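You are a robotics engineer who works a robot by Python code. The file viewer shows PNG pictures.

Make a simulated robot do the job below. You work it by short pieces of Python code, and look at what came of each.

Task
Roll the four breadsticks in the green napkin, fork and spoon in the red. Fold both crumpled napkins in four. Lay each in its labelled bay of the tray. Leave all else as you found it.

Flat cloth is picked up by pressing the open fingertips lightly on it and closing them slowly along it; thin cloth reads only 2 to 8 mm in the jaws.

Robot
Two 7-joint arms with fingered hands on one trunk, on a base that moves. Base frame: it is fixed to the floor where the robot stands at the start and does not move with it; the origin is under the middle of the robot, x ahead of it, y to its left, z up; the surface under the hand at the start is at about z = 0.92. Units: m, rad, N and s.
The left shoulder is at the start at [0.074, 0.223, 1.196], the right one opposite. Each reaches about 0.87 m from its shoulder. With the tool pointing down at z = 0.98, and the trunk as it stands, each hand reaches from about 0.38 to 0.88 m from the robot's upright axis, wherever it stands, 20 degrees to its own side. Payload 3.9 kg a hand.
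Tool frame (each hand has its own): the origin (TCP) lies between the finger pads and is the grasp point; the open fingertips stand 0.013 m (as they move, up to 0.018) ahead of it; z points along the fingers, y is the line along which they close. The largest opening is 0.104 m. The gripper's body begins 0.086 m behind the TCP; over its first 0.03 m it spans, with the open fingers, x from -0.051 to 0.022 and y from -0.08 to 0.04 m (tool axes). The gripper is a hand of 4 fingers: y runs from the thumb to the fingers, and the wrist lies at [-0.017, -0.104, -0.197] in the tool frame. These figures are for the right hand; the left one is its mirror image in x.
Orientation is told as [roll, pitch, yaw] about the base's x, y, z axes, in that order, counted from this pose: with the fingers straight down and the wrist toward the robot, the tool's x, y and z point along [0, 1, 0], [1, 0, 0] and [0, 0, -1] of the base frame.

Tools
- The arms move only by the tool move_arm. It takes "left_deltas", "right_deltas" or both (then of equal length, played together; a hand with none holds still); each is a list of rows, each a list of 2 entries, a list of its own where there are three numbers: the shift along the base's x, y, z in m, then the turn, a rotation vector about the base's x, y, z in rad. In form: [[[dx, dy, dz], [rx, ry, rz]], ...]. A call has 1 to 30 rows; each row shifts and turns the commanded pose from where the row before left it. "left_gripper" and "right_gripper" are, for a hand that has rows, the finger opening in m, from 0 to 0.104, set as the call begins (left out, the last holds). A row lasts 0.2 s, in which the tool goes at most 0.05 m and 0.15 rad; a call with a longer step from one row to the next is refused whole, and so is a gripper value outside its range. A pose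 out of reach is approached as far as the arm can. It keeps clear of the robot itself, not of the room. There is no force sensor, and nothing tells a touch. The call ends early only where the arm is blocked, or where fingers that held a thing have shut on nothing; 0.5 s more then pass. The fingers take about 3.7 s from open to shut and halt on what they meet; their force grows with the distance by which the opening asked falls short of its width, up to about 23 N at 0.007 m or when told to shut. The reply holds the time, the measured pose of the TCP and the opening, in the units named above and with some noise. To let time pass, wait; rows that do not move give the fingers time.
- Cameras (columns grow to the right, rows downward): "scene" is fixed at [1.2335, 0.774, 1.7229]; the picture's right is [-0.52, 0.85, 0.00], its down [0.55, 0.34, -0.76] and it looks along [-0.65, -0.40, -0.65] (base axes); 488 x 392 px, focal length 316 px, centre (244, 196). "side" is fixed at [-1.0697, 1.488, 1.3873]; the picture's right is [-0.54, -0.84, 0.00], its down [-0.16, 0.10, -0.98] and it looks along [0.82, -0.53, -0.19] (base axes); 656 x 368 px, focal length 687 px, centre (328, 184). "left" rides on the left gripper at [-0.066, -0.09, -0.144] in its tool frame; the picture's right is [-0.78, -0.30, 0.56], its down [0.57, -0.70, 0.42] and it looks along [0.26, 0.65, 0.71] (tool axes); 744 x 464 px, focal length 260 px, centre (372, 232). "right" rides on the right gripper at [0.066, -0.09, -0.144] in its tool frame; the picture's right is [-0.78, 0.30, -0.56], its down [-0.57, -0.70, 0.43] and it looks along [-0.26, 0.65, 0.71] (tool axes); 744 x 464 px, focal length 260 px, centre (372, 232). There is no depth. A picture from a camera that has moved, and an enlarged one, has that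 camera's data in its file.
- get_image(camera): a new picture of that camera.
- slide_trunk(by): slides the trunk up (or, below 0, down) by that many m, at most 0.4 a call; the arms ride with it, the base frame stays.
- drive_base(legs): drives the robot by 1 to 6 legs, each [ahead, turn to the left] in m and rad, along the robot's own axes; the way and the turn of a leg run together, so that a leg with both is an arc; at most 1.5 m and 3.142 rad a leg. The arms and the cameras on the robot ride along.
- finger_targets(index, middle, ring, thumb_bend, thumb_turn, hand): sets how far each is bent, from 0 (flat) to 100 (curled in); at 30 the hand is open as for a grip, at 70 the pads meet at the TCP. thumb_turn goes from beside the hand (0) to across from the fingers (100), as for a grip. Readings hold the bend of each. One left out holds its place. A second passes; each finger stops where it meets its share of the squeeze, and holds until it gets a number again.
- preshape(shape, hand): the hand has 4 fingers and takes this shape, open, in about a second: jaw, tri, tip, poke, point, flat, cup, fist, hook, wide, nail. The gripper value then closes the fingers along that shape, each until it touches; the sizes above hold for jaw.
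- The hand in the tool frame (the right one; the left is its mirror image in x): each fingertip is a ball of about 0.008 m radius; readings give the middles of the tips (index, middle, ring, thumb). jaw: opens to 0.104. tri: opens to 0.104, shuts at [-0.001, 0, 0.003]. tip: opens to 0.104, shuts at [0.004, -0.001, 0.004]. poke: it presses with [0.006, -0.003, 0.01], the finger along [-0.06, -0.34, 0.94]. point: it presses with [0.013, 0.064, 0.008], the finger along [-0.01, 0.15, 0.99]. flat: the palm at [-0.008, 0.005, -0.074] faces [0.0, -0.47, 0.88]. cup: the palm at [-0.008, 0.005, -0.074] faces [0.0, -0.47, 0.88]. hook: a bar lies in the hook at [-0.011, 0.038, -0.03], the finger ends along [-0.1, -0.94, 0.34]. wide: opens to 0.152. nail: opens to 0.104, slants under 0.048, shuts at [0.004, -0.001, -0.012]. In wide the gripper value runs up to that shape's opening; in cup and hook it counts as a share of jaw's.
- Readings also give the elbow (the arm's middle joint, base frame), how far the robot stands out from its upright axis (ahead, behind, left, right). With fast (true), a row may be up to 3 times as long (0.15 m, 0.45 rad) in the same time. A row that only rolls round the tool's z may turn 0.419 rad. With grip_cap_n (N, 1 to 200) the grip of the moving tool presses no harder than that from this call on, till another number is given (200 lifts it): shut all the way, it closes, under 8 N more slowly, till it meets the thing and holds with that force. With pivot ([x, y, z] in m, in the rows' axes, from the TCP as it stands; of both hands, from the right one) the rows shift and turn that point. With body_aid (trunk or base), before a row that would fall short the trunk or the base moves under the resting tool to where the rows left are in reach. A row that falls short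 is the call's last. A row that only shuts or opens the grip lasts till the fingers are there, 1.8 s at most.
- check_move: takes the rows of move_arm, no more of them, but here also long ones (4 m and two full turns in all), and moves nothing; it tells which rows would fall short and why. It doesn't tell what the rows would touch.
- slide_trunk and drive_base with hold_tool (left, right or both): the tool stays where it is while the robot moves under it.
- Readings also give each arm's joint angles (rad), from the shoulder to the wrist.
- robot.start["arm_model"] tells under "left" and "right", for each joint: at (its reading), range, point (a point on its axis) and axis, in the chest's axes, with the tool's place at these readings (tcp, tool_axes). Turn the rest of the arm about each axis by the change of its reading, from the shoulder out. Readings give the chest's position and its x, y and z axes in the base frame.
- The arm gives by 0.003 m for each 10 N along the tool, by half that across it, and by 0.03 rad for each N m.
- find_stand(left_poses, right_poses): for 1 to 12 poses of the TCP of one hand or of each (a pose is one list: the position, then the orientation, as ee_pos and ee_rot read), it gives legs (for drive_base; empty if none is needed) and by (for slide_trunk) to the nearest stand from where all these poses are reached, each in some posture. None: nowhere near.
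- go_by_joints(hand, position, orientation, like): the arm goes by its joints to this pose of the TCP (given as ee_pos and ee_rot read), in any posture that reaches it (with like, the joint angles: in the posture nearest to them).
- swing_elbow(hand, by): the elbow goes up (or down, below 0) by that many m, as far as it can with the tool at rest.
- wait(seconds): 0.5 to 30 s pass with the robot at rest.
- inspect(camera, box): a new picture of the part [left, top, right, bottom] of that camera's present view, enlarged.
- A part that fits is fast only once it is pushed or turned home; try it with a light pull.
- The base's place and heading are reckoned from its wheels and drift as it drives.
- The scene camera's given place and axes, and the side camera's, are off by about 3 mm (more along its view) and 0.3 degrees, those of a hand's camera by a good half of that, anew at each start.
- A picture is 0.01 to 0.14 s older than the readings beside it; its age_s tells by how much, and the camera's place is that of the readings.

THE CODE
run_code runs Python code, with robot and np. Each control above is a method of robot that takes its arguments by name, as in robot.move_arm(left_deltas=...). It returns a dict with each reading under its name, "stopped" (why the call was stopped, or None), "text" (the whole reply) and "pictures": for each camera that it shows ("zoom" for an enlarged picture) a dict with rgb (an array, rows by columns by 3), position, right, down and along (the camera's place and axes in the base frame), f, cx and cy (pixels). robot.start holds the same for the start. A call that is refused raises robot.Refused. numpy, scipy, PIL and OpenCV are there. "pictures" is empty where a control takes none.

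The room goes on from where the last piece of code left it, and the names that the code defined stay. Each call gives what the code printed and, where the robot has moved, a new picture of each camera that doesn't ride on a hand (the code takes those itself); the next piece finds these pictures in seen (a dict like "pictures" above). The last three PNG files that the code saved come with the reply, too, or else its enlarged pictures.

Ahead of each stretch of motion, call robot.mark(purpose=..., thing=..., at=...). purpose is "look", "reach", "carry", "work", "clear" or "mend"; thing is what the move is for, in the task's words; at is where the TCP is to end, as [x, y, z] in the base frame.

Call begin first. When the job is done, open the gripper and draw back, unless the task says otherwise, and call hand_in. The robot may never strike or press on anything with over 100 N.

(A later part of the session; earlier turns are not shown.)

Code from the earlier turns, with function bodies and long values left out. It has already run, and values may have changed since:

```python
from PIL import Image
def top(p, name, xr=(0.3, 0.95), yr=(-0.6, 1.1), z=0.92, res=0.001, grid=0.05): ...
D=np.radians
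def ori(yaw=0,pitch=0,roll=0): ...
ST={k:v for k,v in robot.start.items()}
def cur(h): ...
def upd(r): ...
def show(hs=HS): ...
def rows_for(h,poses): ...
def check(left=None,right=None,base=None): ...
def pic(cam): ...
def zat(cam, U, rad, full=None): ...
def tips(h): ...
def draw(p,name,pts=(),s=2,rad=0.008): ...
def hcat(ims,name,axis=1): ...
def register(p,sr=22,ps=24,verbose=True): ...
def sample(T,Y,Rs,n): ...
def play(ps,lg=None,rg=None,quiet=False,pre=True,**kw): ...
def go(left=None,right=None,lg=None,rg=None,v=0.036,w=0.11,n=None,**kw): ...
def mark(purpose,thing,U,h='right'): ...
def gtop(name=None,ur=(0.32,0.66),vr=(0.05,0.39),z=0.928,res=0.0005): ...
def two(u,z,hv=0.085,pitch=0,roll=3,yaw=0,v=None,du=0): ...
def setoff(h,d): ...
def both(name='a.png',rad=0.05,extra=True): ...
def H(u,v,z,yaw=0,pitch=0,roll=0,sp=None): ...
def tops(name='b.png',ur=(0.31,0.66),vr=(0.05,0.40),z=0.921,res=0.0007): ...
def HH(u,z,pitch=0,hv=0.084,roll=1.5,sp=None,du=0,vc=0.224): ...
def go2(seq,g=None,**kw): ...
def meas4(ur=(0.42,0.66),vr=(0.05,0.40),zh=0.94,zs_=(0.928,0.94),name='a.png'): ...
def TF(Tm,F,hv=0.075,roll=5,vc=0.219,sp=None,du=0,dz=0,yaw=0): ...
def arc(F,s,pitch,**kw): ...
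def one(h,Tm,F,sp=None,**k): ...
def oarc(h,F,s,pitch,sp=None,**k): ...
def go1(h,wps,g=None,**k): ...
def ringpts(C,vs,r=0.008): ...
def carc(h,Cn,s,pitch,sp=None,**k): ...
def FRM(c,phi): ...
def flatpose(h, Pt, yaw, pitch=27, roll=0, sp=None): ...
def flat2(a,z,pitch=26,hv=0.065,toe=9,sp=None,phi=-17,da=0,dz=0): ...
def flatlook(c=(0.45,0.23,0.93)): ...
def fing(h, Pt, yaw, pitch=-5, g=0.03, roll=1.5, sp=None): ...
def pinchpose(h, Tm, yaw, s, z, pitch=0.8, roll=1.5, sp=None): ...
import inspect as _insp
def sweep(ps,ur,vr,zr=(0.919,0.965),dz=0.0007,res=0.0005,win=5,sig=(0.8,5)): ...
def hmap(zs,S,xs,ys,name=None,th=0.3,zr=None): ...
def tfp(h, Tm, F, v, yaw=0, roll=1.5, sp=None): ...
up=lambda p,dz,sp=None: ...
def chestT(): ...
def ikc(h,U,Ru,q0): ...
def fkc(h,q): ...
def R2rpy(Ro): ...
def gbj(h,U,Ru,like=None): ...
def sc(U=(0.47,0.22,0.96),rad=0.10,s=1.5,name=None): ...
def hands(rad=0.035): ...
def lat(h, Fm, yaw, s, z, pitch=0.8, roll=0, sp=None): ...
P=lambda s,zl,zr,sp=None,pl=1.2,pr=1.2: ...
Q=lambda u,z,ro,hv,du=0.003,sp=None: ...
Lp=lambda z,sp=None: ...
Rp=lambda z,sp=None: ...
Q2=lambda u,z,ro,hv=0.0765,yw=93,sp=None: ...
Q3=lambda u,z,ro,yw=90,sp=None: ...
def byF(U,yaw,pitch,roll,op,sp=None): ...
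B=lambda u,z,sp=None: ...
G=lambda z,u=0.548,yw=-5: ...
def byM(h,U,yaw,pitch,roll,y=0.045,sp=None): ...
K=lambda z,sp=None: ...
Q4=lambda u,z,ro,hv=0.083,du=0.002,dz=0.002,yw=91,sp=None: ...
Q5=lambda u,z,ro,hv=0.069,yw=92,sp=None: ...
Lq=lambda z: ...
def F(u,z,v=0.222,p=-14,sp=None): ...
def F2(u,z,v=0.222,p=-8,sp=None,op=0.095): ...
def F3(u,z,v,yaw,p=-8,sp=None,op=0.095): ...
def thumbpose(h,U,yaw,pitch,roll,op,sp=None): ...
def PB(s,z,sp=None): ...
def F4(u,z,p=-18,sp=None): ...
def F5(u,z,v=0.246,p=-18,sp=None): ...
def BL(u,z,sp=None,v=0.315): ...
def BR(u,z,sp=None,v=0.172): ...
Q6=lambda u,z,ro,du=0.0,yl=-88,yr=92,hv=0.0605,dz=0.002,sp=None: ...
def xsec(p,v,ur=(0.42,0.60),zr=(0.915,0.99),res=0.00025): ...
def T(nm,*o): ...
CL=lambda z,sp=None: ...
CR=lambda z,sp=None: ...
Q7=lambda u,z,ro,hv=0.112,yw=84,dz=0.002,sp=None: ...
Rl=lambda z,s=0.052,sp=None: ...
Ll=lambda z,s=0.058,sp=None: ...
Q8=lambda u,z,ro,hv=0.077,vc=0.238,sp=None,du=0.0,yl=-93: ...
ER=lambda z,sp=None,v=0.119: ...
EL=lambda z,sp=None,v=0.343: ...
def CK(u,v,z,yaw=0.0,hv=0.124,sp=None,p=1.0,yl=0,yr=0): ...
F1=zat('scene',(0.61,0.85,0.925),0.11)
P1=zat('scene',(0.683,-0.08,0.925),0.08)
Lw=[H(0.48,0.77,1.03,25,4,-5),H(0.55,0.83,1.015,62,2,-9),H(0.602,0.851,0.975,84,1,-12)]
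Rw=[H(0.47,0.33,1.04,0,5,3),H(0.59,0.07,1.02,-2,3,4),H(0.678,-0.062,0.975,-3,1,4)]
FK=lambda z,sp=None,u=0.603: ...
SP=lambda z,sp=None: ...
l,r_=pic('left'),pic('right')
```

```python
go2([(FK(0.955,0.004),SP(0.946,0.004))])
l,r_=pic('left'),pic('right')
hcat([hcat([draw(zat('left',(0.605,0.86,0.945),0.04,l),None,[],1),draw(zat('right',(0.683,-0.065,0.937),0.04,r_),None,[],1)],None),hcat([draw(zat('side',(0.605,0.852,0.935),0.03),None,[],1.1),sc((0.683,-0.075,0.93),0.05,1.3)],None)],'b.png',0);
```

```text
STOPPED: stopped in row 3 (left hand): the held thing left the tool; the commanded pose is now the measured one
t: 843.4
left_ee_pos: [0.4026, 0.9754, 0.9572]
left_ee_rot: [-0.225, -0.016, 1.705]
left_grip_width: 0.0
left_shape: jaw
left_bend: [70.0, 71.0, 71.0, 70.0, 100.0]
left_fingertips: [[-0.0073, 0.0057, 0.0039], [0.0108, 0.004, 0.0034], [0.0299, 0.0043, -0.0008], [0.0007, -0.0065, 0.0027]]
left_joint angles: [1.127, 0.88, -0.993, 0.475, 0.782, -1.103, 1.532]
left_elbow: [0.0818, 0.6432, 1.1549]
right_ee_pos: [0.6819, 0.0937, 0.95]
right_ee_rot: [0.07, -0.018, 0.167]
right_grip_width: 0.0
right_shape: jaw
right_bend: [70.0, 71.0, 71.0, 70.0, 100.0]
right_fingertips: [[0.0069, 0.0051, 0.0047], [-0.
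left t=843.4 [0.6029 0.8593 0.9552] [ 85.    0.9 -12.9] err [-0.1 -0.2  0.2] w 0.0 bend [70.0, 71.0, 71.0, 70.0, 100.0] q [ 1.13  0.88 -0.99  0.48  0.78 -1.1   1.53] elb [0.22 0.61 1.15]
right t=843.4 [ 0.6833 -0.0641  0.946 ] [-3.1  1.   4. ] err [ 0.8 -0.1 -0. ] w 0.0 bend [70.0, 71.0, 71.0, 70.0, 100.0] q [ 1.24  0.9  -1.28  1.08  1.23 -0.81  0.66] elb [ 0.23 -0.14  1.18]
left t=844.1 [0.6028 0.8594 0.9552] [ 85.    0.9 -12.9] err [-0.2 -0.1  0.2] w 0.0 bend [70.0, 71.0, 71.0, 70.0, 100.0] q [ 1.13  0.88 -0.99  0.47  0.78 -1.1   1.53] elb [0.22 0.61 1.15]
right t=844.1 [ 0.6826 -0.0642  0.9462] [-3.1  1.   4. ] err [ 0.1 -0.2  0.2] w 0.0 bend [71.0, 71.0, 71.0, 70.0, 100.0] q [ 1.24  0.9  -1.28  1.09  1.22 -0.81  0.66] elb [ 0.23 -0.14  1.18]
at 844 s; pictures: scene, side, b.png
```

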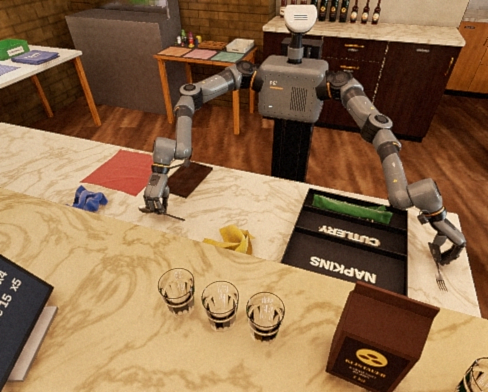

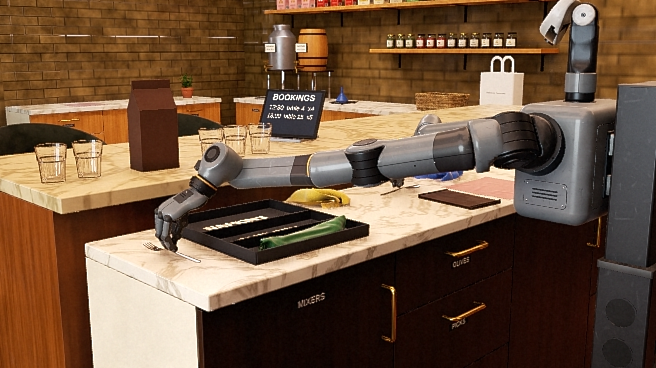

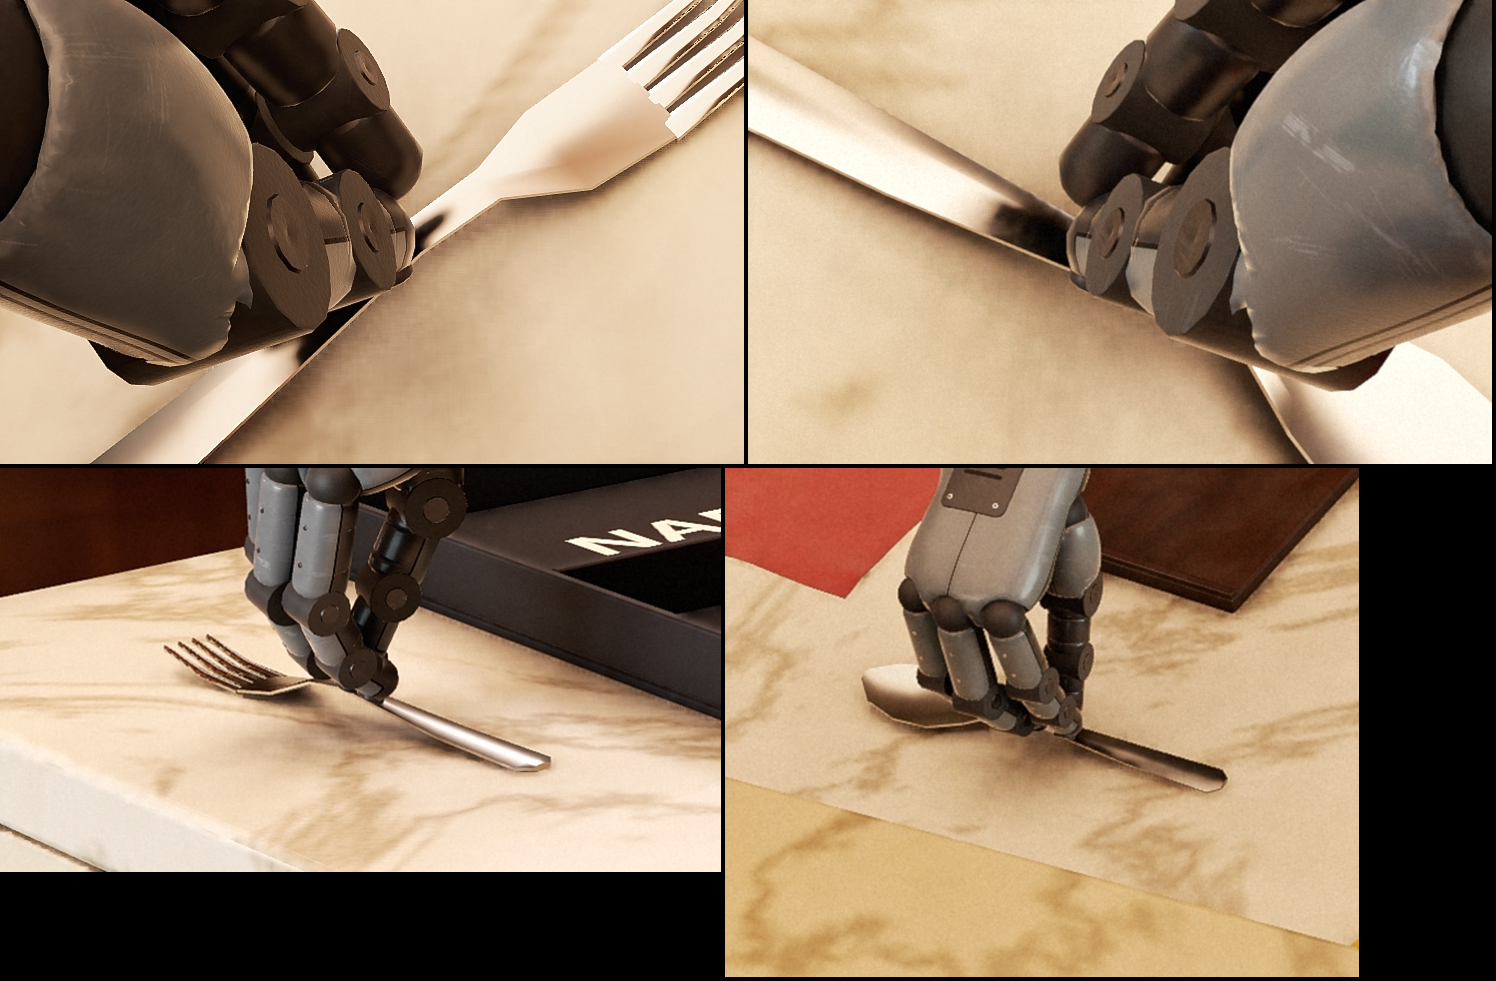

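```python
mark('mend','fork',(0.61,0.86,0.935),'left')
r=upd(robot.preshape(shape='nail',hand='left')); r=upd(robot.preshape(shape='nail',hand='right'))
print(r['text'][:900])
FK=lambda z,sp=None,u=0.608,ro=-16:H(u,0.8605,z,88,0,ro,sp)
SP=lambda z,sp=None:H(0.6825,-0.089,z,-1,0,0,sp)
check([FK(0.955),FK(0.925)],[SP(0.95),SP(0.918)])
go2([(FK(0.955),SP(0.948))],0.02,n=12)
print(np.round(tips('left'),4));print(np.round(tips('right'),4)); print(ST['left_fingertips'],ST['right_fingertips'])
l,r_=pic('left'),pic('right')
hcat([hcat([draw(zat('left',(0.605,0.86,0.945),0.04,l),None,[],1),draw(zat('right',(0.683,-0.085,0.937),0.04,r_),None,[],1)],None),hcat([draw(zat('side',(0.605,0.852,0.945),0.03),None,[],1.1),sc((0.683,-0.085,0.94),0.05,1.3)],None)],'b.png',0);
```

```text
t: 845.9
left_ee_pos: [0.4025, 0.9754, 0.9571]
left_ee_rot: [-0.225, -0.016, 1.705]
left_grip_width: 0.0942
left_shape: nail
left_bend: [32.0, 93.0, 95.0, 36.0, 97.0]
left_fingertips: [[-0.0121, 0.0573, 0.0032], [0.0099, -0.0041, -0.0459], [0.0302, -0.0064, -0.0542], [-0.0003, -0.0607, 0.0015]]
left_joint angles: [1.127, 0.88, -0.993, 0.473, 0.782, -1.103, 1.532]
left_elbow: [0.0818, 0.6432, 1.1549]
right_ee_pos: [0.6812, 0.0935, 0.9501]
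right_ee_rot: [0.07, -0.018, 0.167]
right_grip_width: 0.0971
right_shape: nail
right_bend: [33.0, 92.0, 93.0, 32.0, 98.0]
right_fingertips: [[0.0123, 0.0557, 0.0041], [-0.0109, -0.0041, -0.0435], [-0.0297, -0.0094, -0.0512], [-0.0001, -0.0586, 0.0021]]
right_joint angles: [1.243, 0.902, -1.276, 1.091, 1.223, -0.808, 0.663]
right_elbow: [0.256, -0.091, 1.179]
trunk travel left (down, up): [-0.647, 0.293]
robot x, y, heading: [-0.1487, 0.1987, 0.224]
stand
every row is in reach
left fingertips at the last pose, as now bent (base frame): [[0.409, 1.036, 0.928], [0.385, 0.969, 0.968], [0.365, 0.963, 0.971], [0.418, 0.919, 0.926]]
right fingertips at the last pose, as now bent (base frame): [[0.74, 0.092, 0.919], [0.685, 0.057, 0.966], [0.684, 0.038, 0.973], [0.629, 0.057, 0.92]]
left t=848.9 [0.6079 0.8611 0.9549] [ 87.8   0.2 -15.9] err [-0.1  0.6 -0.1] w 0.0201 bend [72.0, 93.0, 95.0, 50.0, 100.0] q [ 1.13  0.86 -0.98  0.43  0.77 -1.08  1.59] elb [0.22 0.61 1.15]
right t=848.9 [ 0.6827 -0.0886  0.9481] [-0.9 -0.1  0.1] err [0.2 0.4 0.1] w 0.0196 bend [72.0, 93.0, 95.0, 50.0, 100.0] q [ 1.26  0.89 -1.28  1.03  1.26 -0.84  0.53] elb [ 0.23 -0.14  1.18]
[[0.6141 0.8773 0.9693]
 [0.5857 0.8577 0.9963]
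 [0.5638 0.8562 0.9987]
 [0.6045 0.8421 0.9674]]
[[ 0.6999 -0.0802  0.9609]
 [ 0.6798 -0.0998  0.9943]
 [ 0.6752 -0.1183  1.0021]
 [ 0.6639 -0.0876  0.961 ]]
[[-0.0093, 0.0165, -0.0123], [0.0099, -0.0041, -0.0459], [0.0302, -0.0064, -0.0542], [-0.0008, -0.0191, -0.0128]] [[0.0087, 0.017, -0.0128], [-0.0112, -0.0028, -0.0462], [-0.0298, -0.0072, -0.054], [0.0007, -0.0189, -0.0129]]
at 849 s; pictures: scene, side, b.png
```

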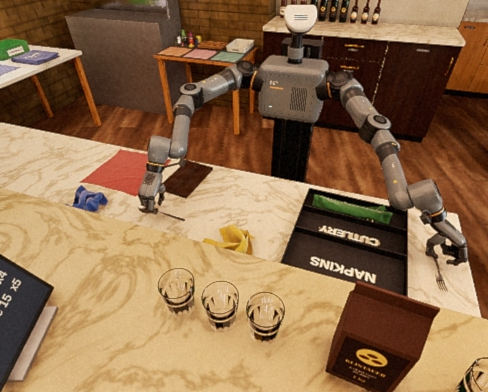

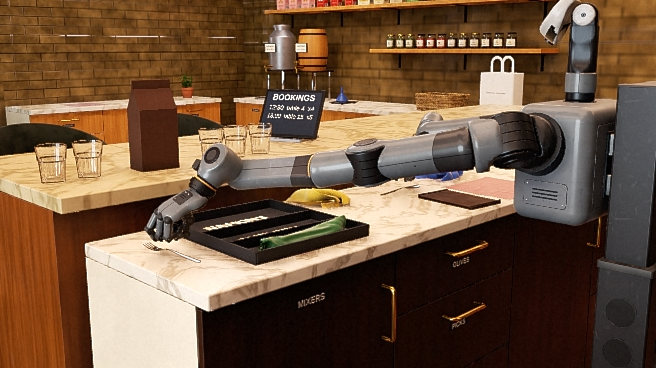

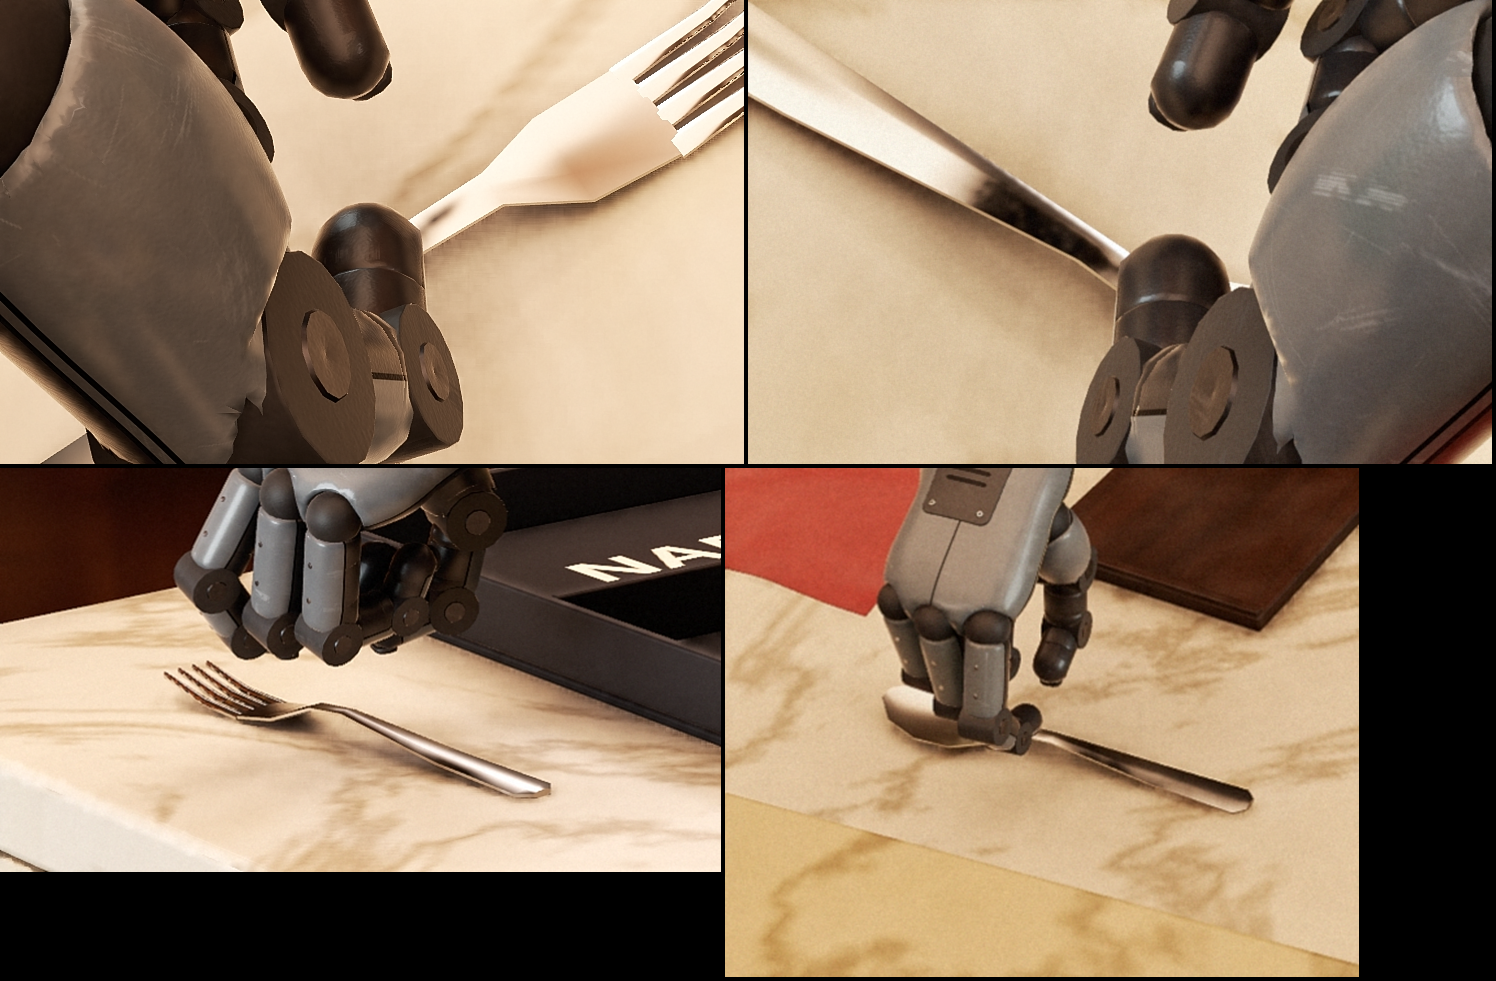

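```python
FK=lambda z,sp=None,u=0.6065,ro=-15:H(u,0.8605,z,89,0,ro,sp)
SP=lambda z,sp=None:H(0.683,-0.089,z,-7,0,0,sp)
check([FK(0.935),FK(0.922)],[SP(0.93),SP(0.915)])
go2([(FK(0.934,0.008),SP(0.927,0.008)),(FK(0.9255,0.004),SP(0.9185,0.004))])
print(np.round(tips('left'),4));print(np.round(tips('right'),4))
l,r_=pic('left'),pic('right')
hcat([hcat([draw(zat('left',(0.608,0.86,0.937),0.03,l),None,[],1),draw(zat('right',(0.683,-0.085,0.93),0.03,r_),None,[],1)],None),hcat([draw(zat('side',(0.605,0.852,0.935),0.03),None,[],1.1),sc((0.683,-0.085,0.93),0.05,1.3)],None)],'b.png',0);
```

```text
every row is in reach
left fingertips at the last pose, as now bent (base frame): [[0.407, 0.995, 0.938], [0.384, 0.969, 0.966], [0.365, 0.962, 0.969], [0.407, 0.958, 0.937]]
right fingertips at the last pose, as now bent (base frame): [[0.703, 0.08, 0.931], [0.685, 0.058, 0.965], [0.683, 0.038, 0.973], [0.668, 0.068, 0.932]]
left t=852.0 [0.6047 0.8598 0.9275] [ 89.   -0.  -15.1] err [-1.8 -0.7  2. ] w 0.0203 bend [72.0, 93.0, 95.0, 50.0, 100.0] q [ 1.29  0.81 -1.92  0.34  1.58 -0.92  1.65] elb [0.23 0.59 1.16]
right t=852.0 [ 0.6827 -0.0898  0.9188] [-7.2 -0.1 -0.1] err [-0.3 -0.8  0.3] w 0.0198 bend [72.0, 93.0, 95.0, 50.0, 100.0] q [ 1.23  0.86 -1.31  1.01  1.15 -0.83  0.71] elb [ 0.23 -0.13  1.17]
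[[0.6107 0.8762 0.9418]
 [0.5831 0.856  0.9692]
 [0.5613 0.8541 0.9719]
 [0.6018 0.8407 0.9401]]
[[ 0.7006 -0.0833  0.9315]
 [ 0.6786 -0.1005  0.965 ]
 [ 0.6719 -0.1184  0.9729]
 [ 0.664  -0.0867  0.9317]]
at 852 s; pictures: scene, side, b.png
```

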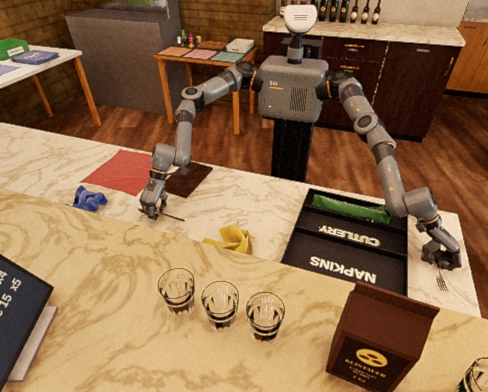

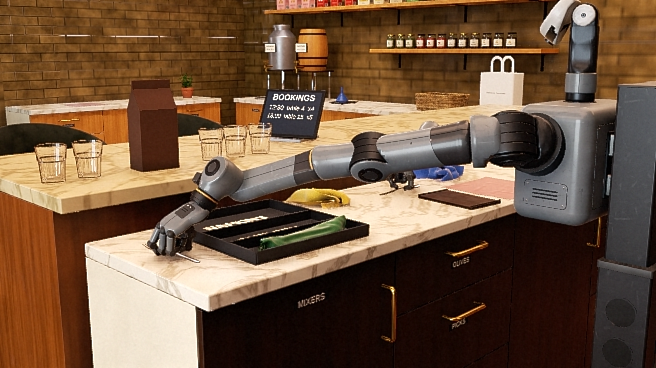

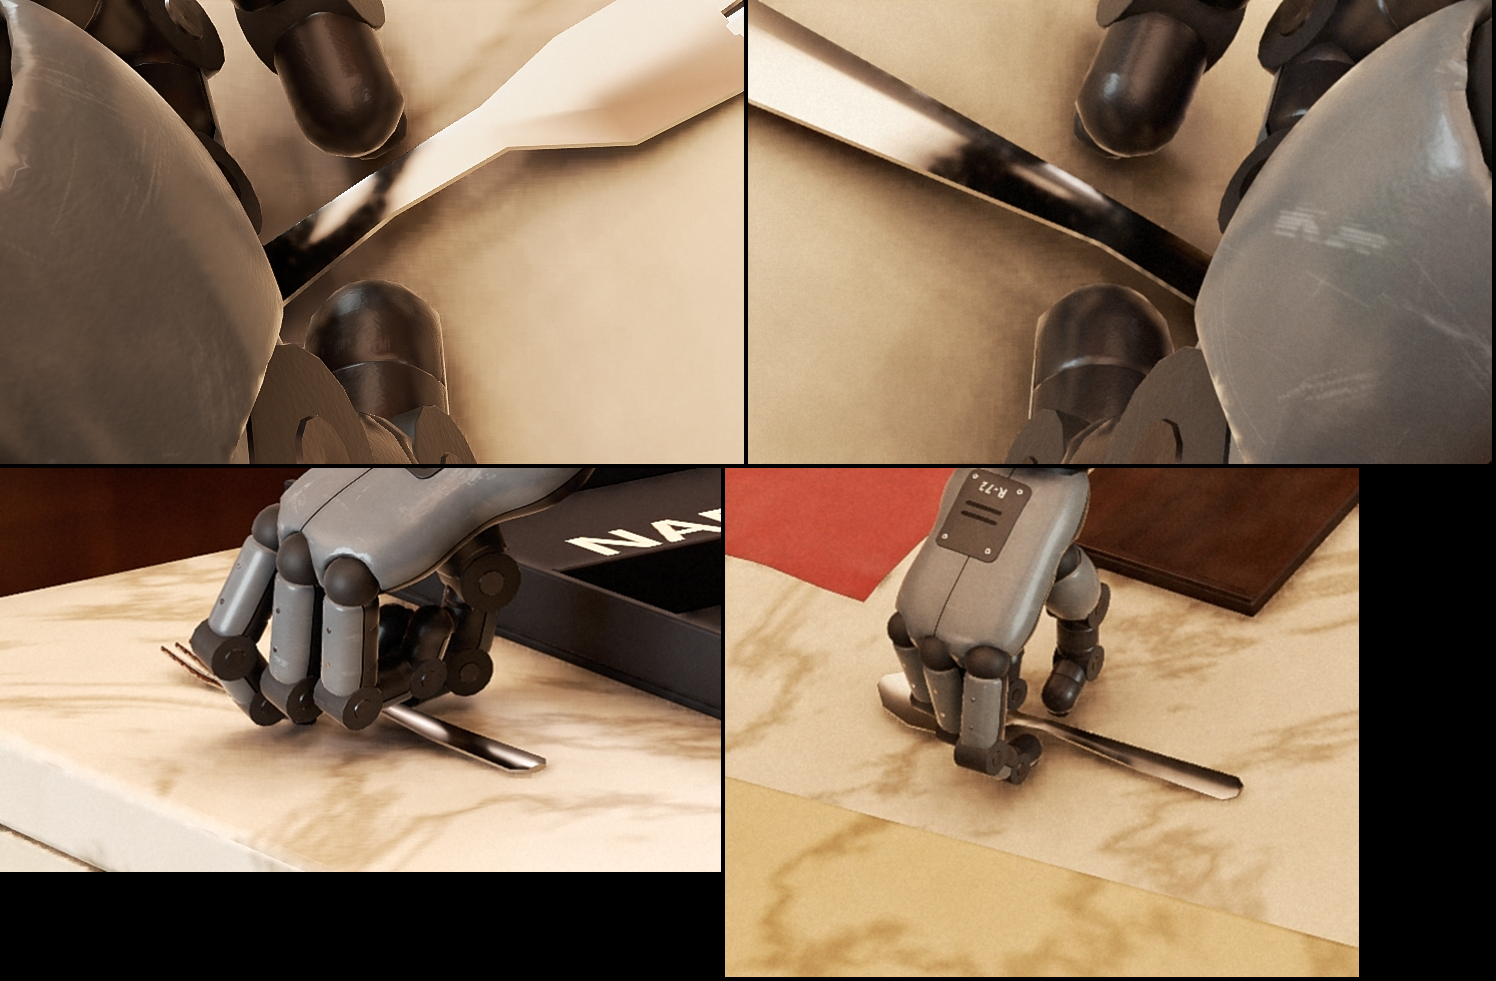

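```python
go2([(FK(0.9262,0.004),SP(0.9168,0.004))])
go2([(FK(0.9262),SP(0.9168))],0.0,n=2,grip_cap_n=5)
print(np.round(tips('left'),4));print(np.round(tips('right'),4))
l,r_=pic('left'),pic('right')
im1=hcat([draw(zat('left',(0.608,0.86,0.937),0.03,l),None,[],1),draw(zat('right',(0.683,-0.085,0.93),0.03,r_),None,[],1)],None)
go2([(FK(0.95,0.008),SP(0.941,0.008))])
l,r_=pic('left'),pic('right')
hcat([im1,hcat([draw(zat('left',(0.608,0.86,0.96),0.045,l),None,[],1),draw(zat('right',(0.683,-0.085,0.95),0.045,r_),None,[],1)],None),hcat([draw(zat('side',(0.605,0.852,0.945),0.03),None,[],1.1),sc((0.683,-0.085,0.94),0.05,1.3)],None)],'b.png',0);
```

```text
left t=852.5 [0.6049 0.8591 0.9269] [ 89.   -0.1 -15. ] err [-1.6 -1.4  0.7] w 0.0211 bend [72.0, 93.0, 95.0, 50.0, 100.0] q [ 1.31  0.85 -1.94  0.41  1.57 -0.91  1.7 ] elb [0.23 0.6  1.17]
right t=852.5 [ 0.6823 -0.0888  0.9182] [-7.2 -0.1 -0.1] err [-0.7  0.2  1.4] w 0.0199 bend [72.0, 93.0, 95.0, 50.0, 100.0] q [ 1.23  0.86 -1.31  1.01  1.14 -0.83  0.72] elb [ 0.23 -0.13  1.17]
left t=854.0 [0.6042 0.8594 0.9271] [ 89.   -0.1 -15. ] err [-2.3 -1.1  0.9] w 0.0179 bend [73.0, 98.0, 99.0, 50.0, 100.0] q [ 1.31  0.86 -1.95  0.43  1.57 -0.91  1.71] elb [0.23 0.6  1.17]
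right t=854.0 [ 0.6822 -0.089   0.9198] [-7.2 -0.  -0.1] err [-0.8  0.   3. ] w 0.0177 bend [73.0, 99.0, 100.0, 50.0, 100.0] q [ 1.23  0.86 -1.31  1.01  1.15 -0.83  0.71] elb [ 0.23 -0.13  1.17]
[[0.6102 0.8735 0.9411]
 [0.5801 0.8575 0.9753]
 [0.5596 0.8534 0.9776]
 [0.6003 0.842  0.9413]]
[[ 0.698  -0.0822  0.9326]
 [ 0.6782 -0.0992  0.9746]
 [ 0.6733 -0.1183  0.9818]
 [ 0.6659 -0.087   0.9334]]
STOPPED: stopped in row 4 (left hand): the held thing left the tool; the commanded pose is now the measured one
t: 855.3
left_ee_pos: [0.4058, 0.977, 0.9523]
left_ee_rot: [-0.26, 0.002, 1.775]
left_grip_width: 0.0015
left_shape: nail
left_bend: [75.0, 93.0, 95.0, 53.0, 100.0]
left_fingertips: [[-0.0075, 0.0061, -0.0117], [0.0116, -0.0042, -0.046], [0.0303, -0.0072, -0.0535], [-0.0007, -0.01, -0.0129]]
left_joint angles: [1.332, 0.909, -1.843, 0.48, 1.47, -0.96, 1.703]
left_elbow: [0.0912, 0.6401, 1.1861]
right_ee_pos: [0.6873, 0.0684, 0.9448]
right_ee_rot: [-0.002, 0.002, 0.096]
right_grip_width: 0.0
right_shape: nail
right_bend: [75.0, 93.0, 95.0, 55.0, 100.0]
right_fingertips: [[0.0078, 0.0055, -0.010
left t=855.3 [0.6064 0.8602 0.9503] [ 89.   -0.1 -14.9] err [-0.1 -0.3  0.3] w 0.0015 bend [75.0, 93.0, 95.0, 53.0, 100.0] q [ 1.33  0.91 -1.84  0.48  1.47 -0.96  1.7 ] elb [0.23 0.61 1.19]
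right t=855.3 [ 0.683  -0.09    0.9408] [-7.2 -0.1 -0.1] err [ 0.  -1.  -0.2] w 0.0 bend [75.0, 93.0, 95.0, 55.0, 100.0] q [ 1.25  0.88 -1.29  1.04  1.16 -0.86  0.71] elb [ 0.23 -0.14  1.18]
left t=856.0 [0.6062 0.8609 0.95  ] [ 89.   -0.1 -15. ] err [-0.3  0.4 -0. ] w 0.0 bend [76.0, 95.0, 97.0, 55.0, 100.0] q [ 1.33  0.9  -1.84  0.47  1.47 -0.96  1.7 ] elb [0.23 0.61 1.19]
right t=856.0 [ 0.6827 -0.0886  0.9409] [-7.2 -0.1 -0.1] err [-0.3  0.4 -0.1] w 0.0 bend [76.0, 96.0, 98.0, 55.0, 100.0] q [ 1.25  0.88 -1.29  1.04  1.16 -0.86  0.71] elb [ 0.23 -0.14  1.18]
at 856 s; pictures: scene, side, b.png
```

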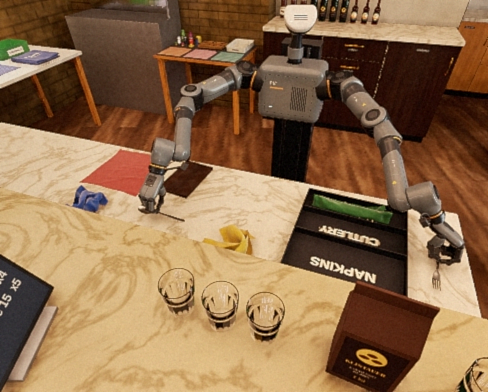

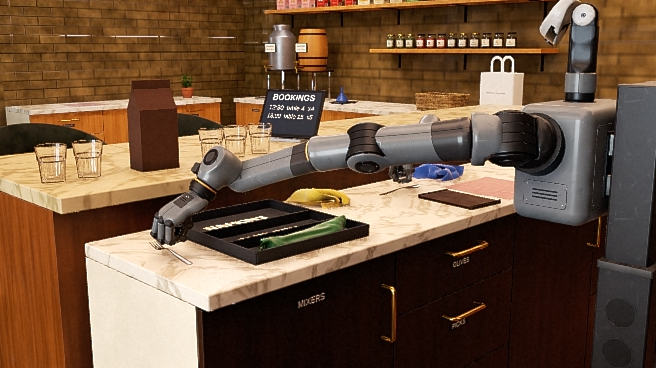

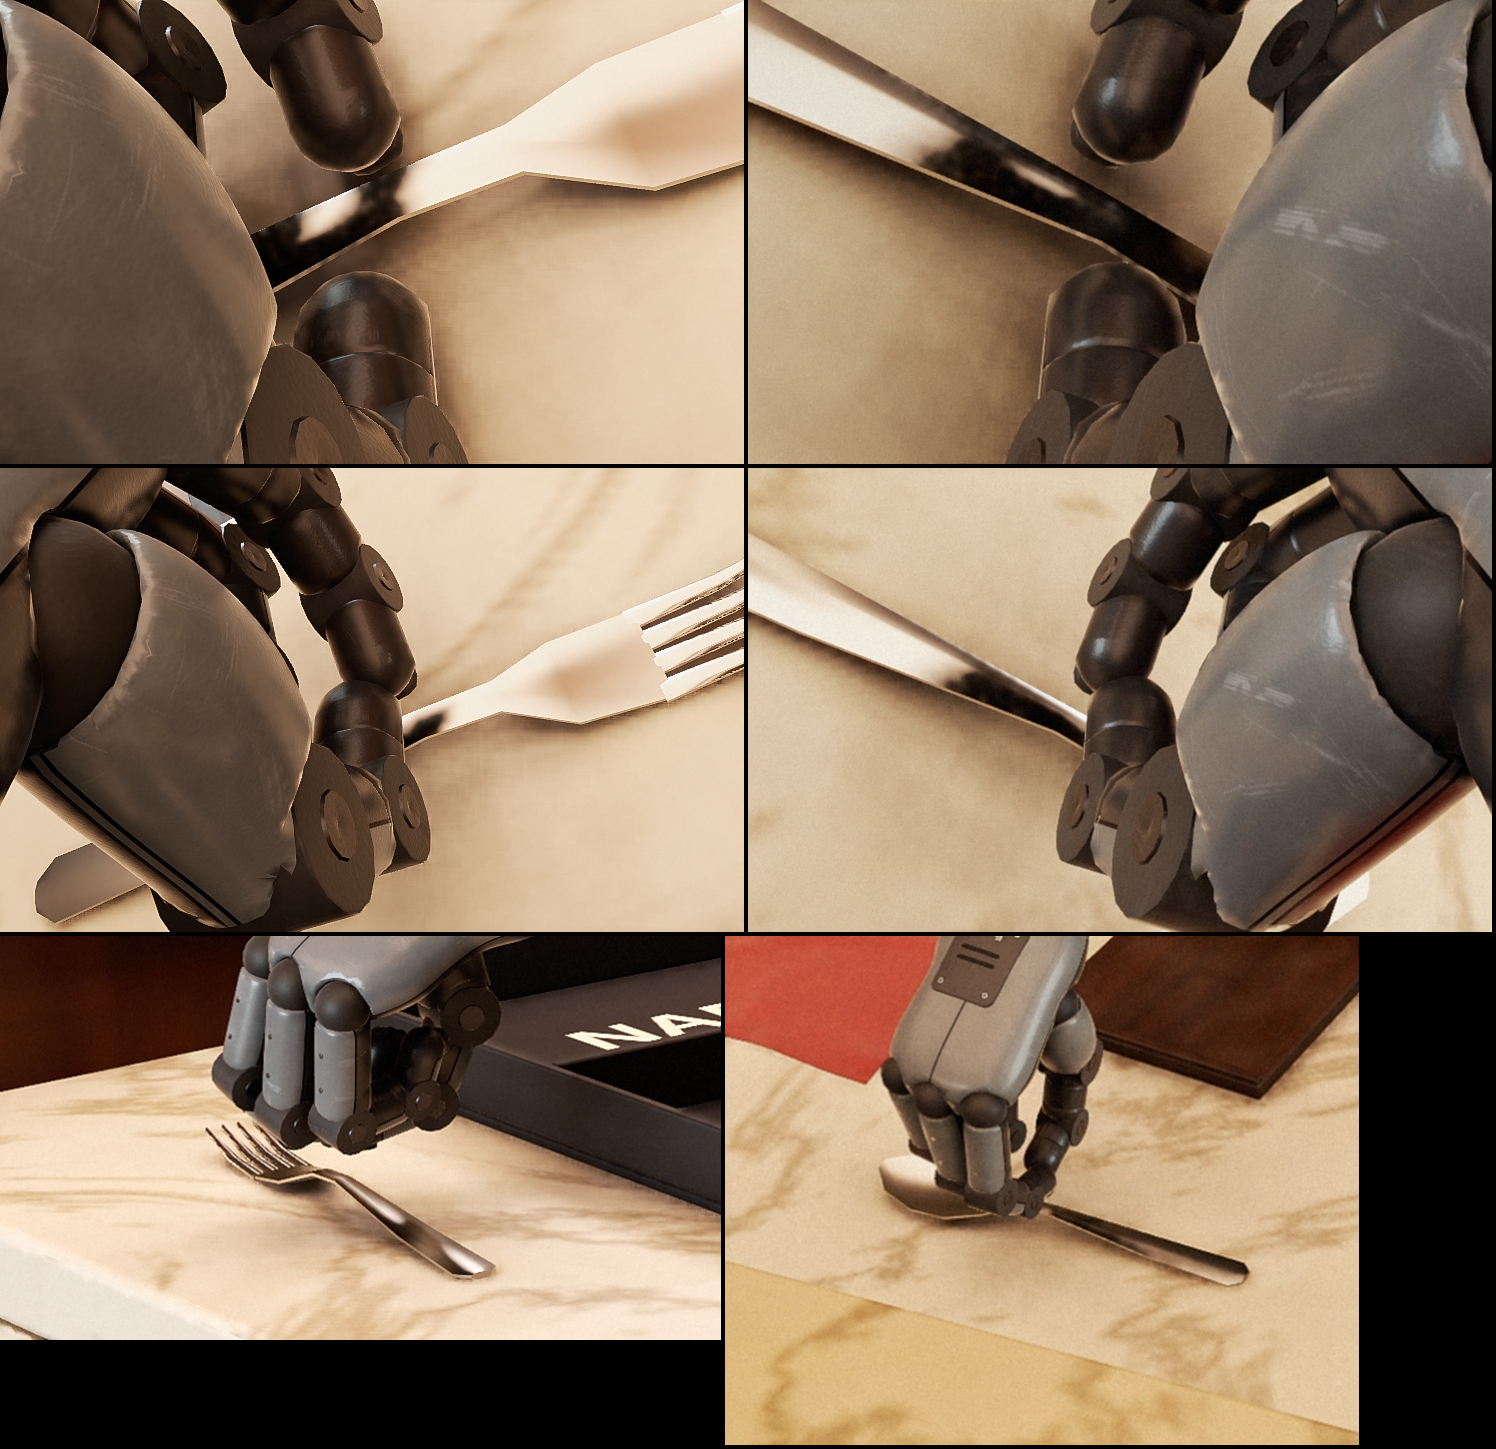

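```python
l,r_=pic('left'),pic('right')
F1b=zat('scene',(0.61,0.85,0.925),0.11); P1b=zat('scene',(0.683,-0.08,0.925),0.08)
hcat([top(F1,None,(0.49,0.73),(0.79,0.91),0.926,0.0004,0.02),top(F1b,None,(0.49,0.73),(0.79,0.91),0.926,0.0004,0.02),top(l,None,(0.49,0.73),(0.79,0.91),0.936,0.0004,0.02),hcat([top(P1,None,(0.63,0.73),(-0.20,0.04),0.925,0.0004,0.02),top(P1b,None,(0.63,0.73),(-0.20,0.04),0.925,0.0004,0.02)],None,0)],'a.png')
hcat([draw(zat('side',(0.605,0.852,0.945),0.02),None,[],1.3),draw(zat('side',(0.683,-0.085,0.945),0.03),None,[],1.3)],'b.png');
```

```text
at 856 s; pictures: a.png, b.png
```

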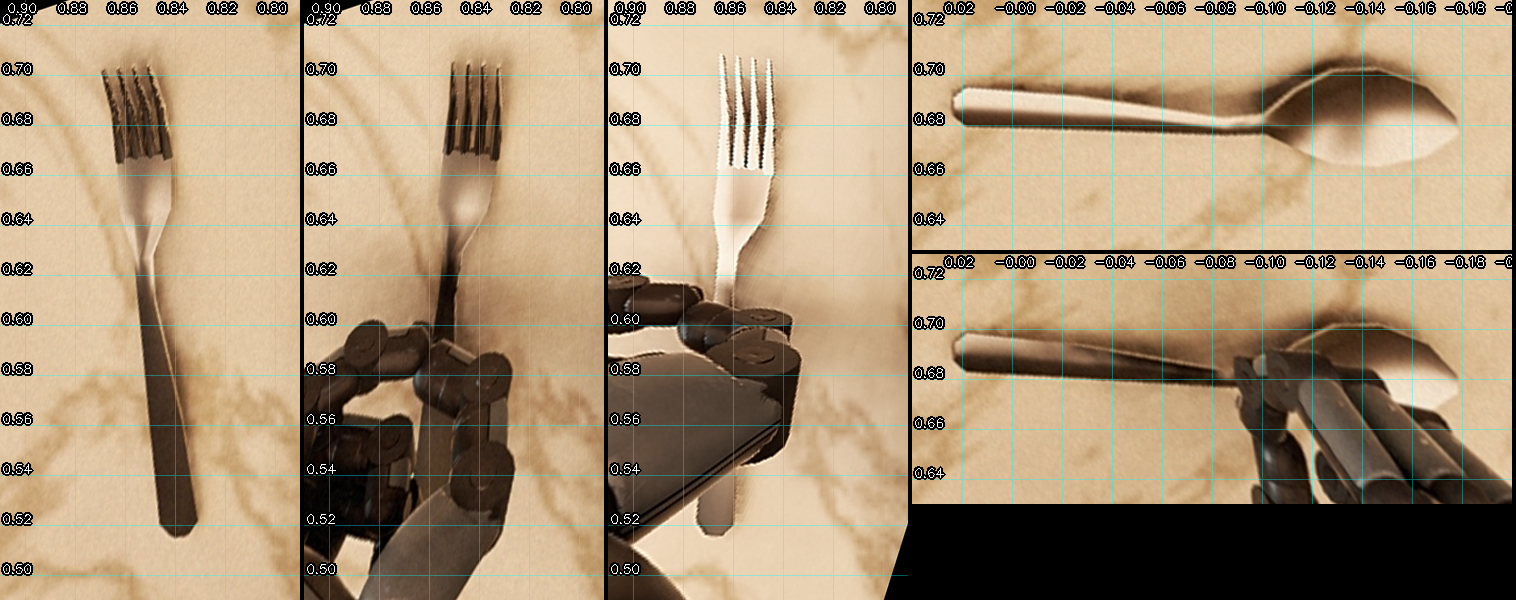

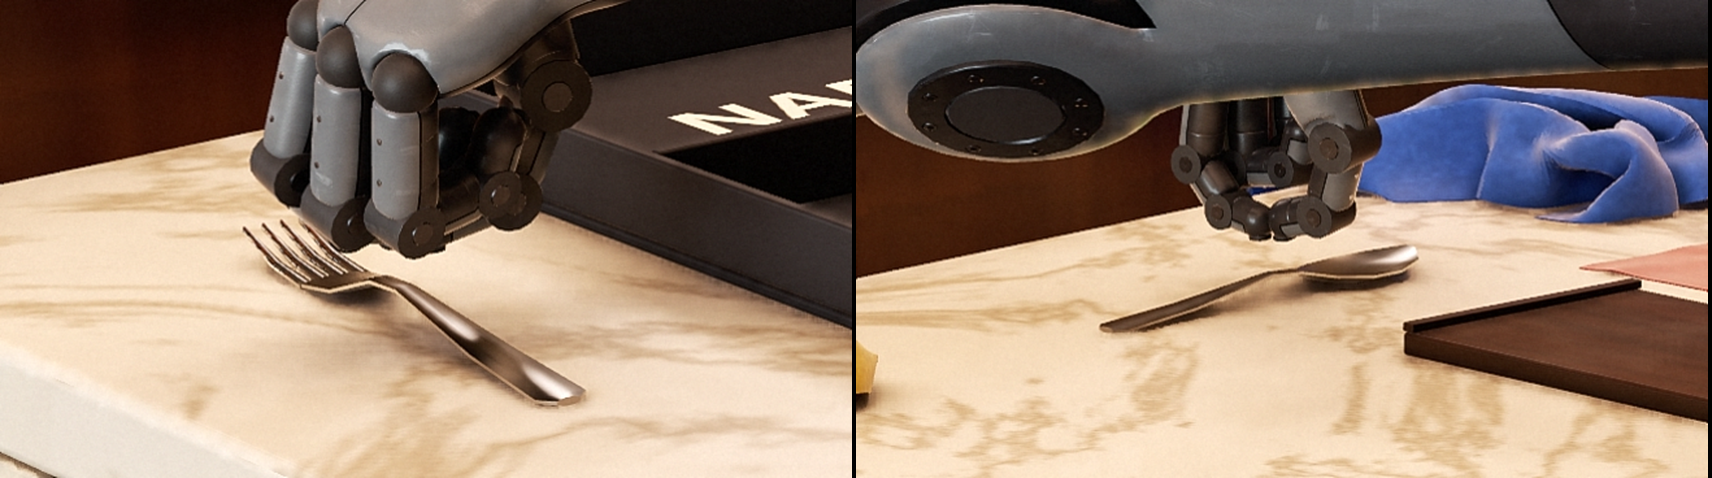

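```python
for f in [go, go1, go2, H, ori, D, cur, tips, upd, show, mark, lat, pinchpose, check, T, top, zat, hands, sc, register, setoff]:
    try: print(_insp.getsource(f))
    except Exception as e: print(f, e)
show()
```

```text
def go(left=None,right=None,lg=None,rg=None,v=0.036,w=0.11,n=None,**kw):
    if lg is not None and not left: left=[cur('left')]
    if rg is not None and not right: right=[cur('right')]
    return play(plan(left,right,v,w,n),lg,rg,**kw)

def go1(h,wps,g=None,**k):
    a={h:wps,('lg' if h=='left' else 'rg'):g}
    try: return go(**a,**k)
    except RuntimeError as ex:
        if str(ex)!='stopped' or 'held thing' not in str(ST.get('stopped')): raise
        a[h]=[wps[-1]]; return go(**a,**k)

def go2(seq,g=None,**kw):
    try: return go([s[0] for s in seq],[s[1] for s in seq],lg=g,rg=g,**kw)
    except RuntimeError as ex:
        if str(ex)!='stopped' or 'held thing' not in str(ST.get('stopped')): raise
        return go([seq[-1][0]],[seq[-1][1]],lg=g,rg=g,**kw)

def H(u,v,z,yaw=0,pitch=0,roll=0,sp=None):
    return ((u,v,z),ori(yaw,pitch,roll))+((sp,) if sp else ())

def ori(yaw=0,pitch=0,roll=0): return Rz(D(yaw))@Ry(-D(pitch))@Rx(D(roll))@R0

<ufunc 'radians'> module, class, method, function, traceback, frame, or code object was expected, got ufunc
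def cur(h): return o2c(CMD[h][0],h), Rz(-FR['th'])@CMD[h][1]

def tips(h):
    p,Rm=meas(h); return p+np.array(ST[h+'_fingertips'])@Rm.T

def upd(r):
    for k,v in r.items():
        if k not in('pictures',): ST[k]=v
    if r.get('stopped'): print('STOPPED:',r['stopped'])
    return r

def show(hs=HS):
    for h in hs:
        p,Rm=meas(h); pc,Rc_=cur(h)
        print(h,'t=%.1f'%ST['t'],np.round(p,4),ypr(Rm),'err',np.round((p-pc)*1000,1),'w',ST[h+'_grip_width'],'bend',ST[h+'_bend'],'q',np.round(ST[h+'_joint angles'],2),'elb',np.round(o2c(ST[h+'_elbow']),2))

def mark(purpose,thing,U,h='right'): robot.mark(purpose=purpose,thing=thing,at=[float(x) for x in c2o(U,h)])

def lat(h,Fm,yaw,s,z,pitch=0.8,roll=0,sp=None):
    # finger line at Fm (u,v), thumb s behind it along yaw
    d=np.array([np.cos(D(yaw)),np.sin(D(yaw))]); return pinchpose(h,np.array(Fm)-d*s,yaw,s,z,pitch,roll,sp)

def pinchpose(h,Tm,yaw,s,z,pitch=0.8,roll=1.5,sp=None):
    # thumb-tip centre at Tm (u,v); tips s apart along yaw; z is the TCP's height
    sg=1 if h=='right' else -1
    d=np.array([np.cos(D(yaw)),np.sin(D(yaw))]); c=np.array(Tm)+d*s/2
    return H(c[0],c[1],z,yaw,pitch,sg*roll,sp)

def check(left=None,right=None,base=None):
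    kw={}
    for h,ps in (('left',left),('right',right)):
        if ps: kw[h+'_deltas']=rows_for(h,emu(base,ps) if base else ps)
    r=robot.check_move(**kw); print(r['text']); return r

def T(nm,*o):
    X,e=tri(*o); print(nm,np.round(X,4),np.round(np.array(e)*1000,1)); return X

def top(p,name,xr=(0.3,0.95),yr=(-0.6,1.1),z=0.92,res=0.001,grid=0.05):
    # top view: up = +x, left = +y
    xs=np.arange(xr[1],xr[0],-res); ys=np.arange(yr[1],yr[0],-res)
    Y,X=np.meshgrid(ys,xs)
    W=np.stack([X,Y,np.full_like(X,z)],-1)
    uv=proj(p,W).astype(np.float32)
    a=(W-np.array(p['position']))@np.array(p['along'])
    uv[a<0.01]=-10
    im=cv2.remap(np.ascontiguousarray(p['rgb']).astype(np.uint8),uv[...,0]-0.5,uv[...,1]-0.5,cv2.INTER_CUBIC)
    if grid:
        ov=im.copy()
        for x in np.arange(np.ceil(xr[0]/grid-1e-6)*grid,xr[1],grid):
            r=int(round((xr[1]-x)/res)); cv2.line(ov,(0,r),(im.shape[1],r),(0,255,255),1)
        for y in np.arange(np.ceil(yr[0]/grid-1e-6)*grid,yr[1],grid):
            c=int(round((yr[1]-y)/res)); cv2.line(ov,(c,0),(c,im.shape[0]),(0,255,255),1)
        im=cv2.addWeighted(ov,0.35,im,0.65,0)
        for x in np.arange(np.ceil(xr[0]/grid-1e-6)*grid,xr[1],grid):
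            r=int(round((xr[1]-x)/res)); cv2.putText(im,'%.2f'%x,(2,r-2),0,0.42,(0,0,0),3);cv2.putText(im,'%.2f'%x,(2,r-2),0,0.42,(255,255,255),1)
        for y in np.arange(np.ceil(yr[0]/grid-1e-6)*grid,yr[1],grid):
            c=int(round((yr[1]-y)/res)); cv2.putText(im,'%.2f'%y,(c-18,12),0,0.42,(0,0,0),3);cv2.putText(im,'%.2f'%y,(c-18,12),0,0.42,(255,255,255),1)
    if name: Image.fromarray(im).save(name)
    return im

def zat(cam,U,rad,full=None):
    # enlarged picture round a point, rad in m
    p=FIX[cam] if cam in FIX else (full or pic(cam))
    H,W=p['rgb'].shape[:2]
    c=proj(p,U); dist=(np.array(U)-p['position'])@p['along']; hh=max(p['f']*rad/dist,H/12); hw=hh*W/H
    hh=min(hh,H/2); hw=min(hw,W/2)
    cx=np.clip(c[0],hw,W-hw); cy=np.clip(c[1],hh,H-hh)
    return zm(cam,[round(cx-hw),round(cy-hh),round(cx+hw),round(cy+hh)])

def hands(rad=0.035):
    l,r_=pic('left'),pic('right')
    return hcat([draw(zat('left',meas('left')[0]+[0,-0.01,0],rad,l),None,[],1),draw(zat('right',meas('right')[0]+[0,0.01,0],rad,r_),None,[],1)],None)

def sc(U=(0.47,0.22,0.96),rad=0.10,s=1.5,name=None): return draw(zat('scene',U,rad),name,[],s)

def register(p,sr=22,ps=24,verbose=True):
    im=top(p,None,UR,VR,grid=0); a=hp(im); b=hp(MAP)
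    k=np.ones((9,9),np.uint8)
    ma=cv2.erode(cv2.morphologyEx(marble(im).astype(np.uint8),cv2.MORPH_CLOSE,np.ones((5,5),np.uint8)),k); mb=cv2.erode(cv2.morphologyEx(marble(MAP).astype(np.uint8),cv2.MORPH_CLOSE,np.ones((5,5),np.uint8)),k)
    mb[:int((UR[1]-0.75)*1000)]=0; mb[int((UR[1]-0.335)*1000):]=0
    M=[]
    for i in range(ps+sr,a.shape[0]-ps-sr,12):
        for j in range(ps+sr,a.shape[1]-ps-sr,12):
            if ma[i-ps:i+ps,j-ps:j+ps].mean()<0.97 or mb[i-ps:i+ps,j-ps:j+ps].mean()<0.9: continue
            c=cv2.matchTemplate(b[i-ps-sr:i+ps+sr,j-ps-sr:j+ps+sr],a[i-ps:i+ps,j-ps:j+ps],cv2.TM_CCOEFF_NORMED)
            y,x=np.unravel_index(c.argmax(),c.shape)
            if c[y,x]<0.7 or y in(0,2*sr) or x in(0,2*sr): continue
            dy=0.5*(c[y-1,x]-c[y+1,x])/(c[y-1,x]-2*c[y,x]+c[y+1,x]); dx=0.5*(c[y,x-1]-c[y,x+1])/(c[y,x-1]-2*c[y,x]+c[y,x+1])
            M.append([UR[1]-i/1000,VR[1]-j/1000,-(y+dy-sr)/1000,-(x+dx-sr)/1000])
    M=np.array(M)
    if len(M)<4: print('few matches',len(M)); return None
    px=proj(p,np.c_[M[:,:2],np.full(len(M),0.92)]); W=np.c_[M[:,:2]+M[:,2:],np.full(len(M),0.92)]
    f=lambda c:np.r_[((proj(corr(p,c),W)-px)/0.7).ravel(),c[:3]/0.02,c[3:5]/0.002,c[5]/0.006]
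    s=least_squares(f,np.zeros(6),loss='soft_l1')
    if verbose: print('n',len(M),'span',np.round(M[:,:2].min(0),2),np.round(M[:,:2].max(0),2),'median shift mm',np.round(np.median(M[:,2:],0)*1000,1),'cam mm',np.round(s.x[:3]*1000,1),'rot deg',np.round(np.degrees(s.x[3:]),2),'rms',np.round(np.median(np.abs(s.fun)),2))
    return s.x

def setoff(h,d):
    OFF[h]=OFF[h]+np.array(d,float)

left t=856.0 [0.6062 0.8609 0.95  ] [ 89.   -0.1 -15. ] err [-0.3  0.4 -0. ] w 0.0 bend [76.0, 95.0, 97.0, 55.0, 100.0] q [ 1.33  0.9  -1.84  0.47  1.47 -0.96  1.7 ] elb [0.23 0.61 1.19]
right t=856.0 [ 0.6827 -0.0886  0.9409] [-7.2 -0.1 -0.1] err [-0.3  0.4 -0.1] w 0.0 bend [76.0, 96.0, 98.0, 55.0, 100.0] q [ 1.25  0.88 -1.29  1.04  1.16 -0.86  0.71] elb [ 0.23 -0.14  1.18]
at 856 s; pictures: none, as the robot has not moved
```

```python
ps=pic('scene'); Image.fromarray(ps['rgb']).resize((976,784),Image.BICUBIC).save('a.png')
l=pic('left'); r_=pic('right')
hcat([l['rgb'],r_['rgb']],'b.png',0)
im=hands(0.04); Image.fromarray(np.array(im)).save('c.png')
print(tips('left')); print(tips('right'))
print(ST['left_fingertips'],ST['right_fingertips'])
```

```text
[[0.6098 0.8641 0.9639]
 [0.583  0.8572 0.9948]
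 [0.5628 0.8548 0.997 ]
 [0.6032 0.8528 0.9615]]
[[ 0.6881 -0.0814  0.9523]
 [ 0.6778 -0.0992  0.9911]
 [ 0.6717 -0.118   0.9992]
 [ 0.6757 -0.0867  0.9553]]
[[-0.007, 0.0033, -0.0125], [0.0108, -0.0041, -0.0493], [0.0297, -0.0069, -0.0566], [-0.0002, -0.0081, -0.0118]] [[0.0078, 0.0044, -0.0114], [-0.0112, -0.0037, -0.0502], [-0.0307, -0.0074, -0.0582], [0.001, -0.0072, -0.0144]]
at 856 s; pictures: a.png, b.png, c.png
```

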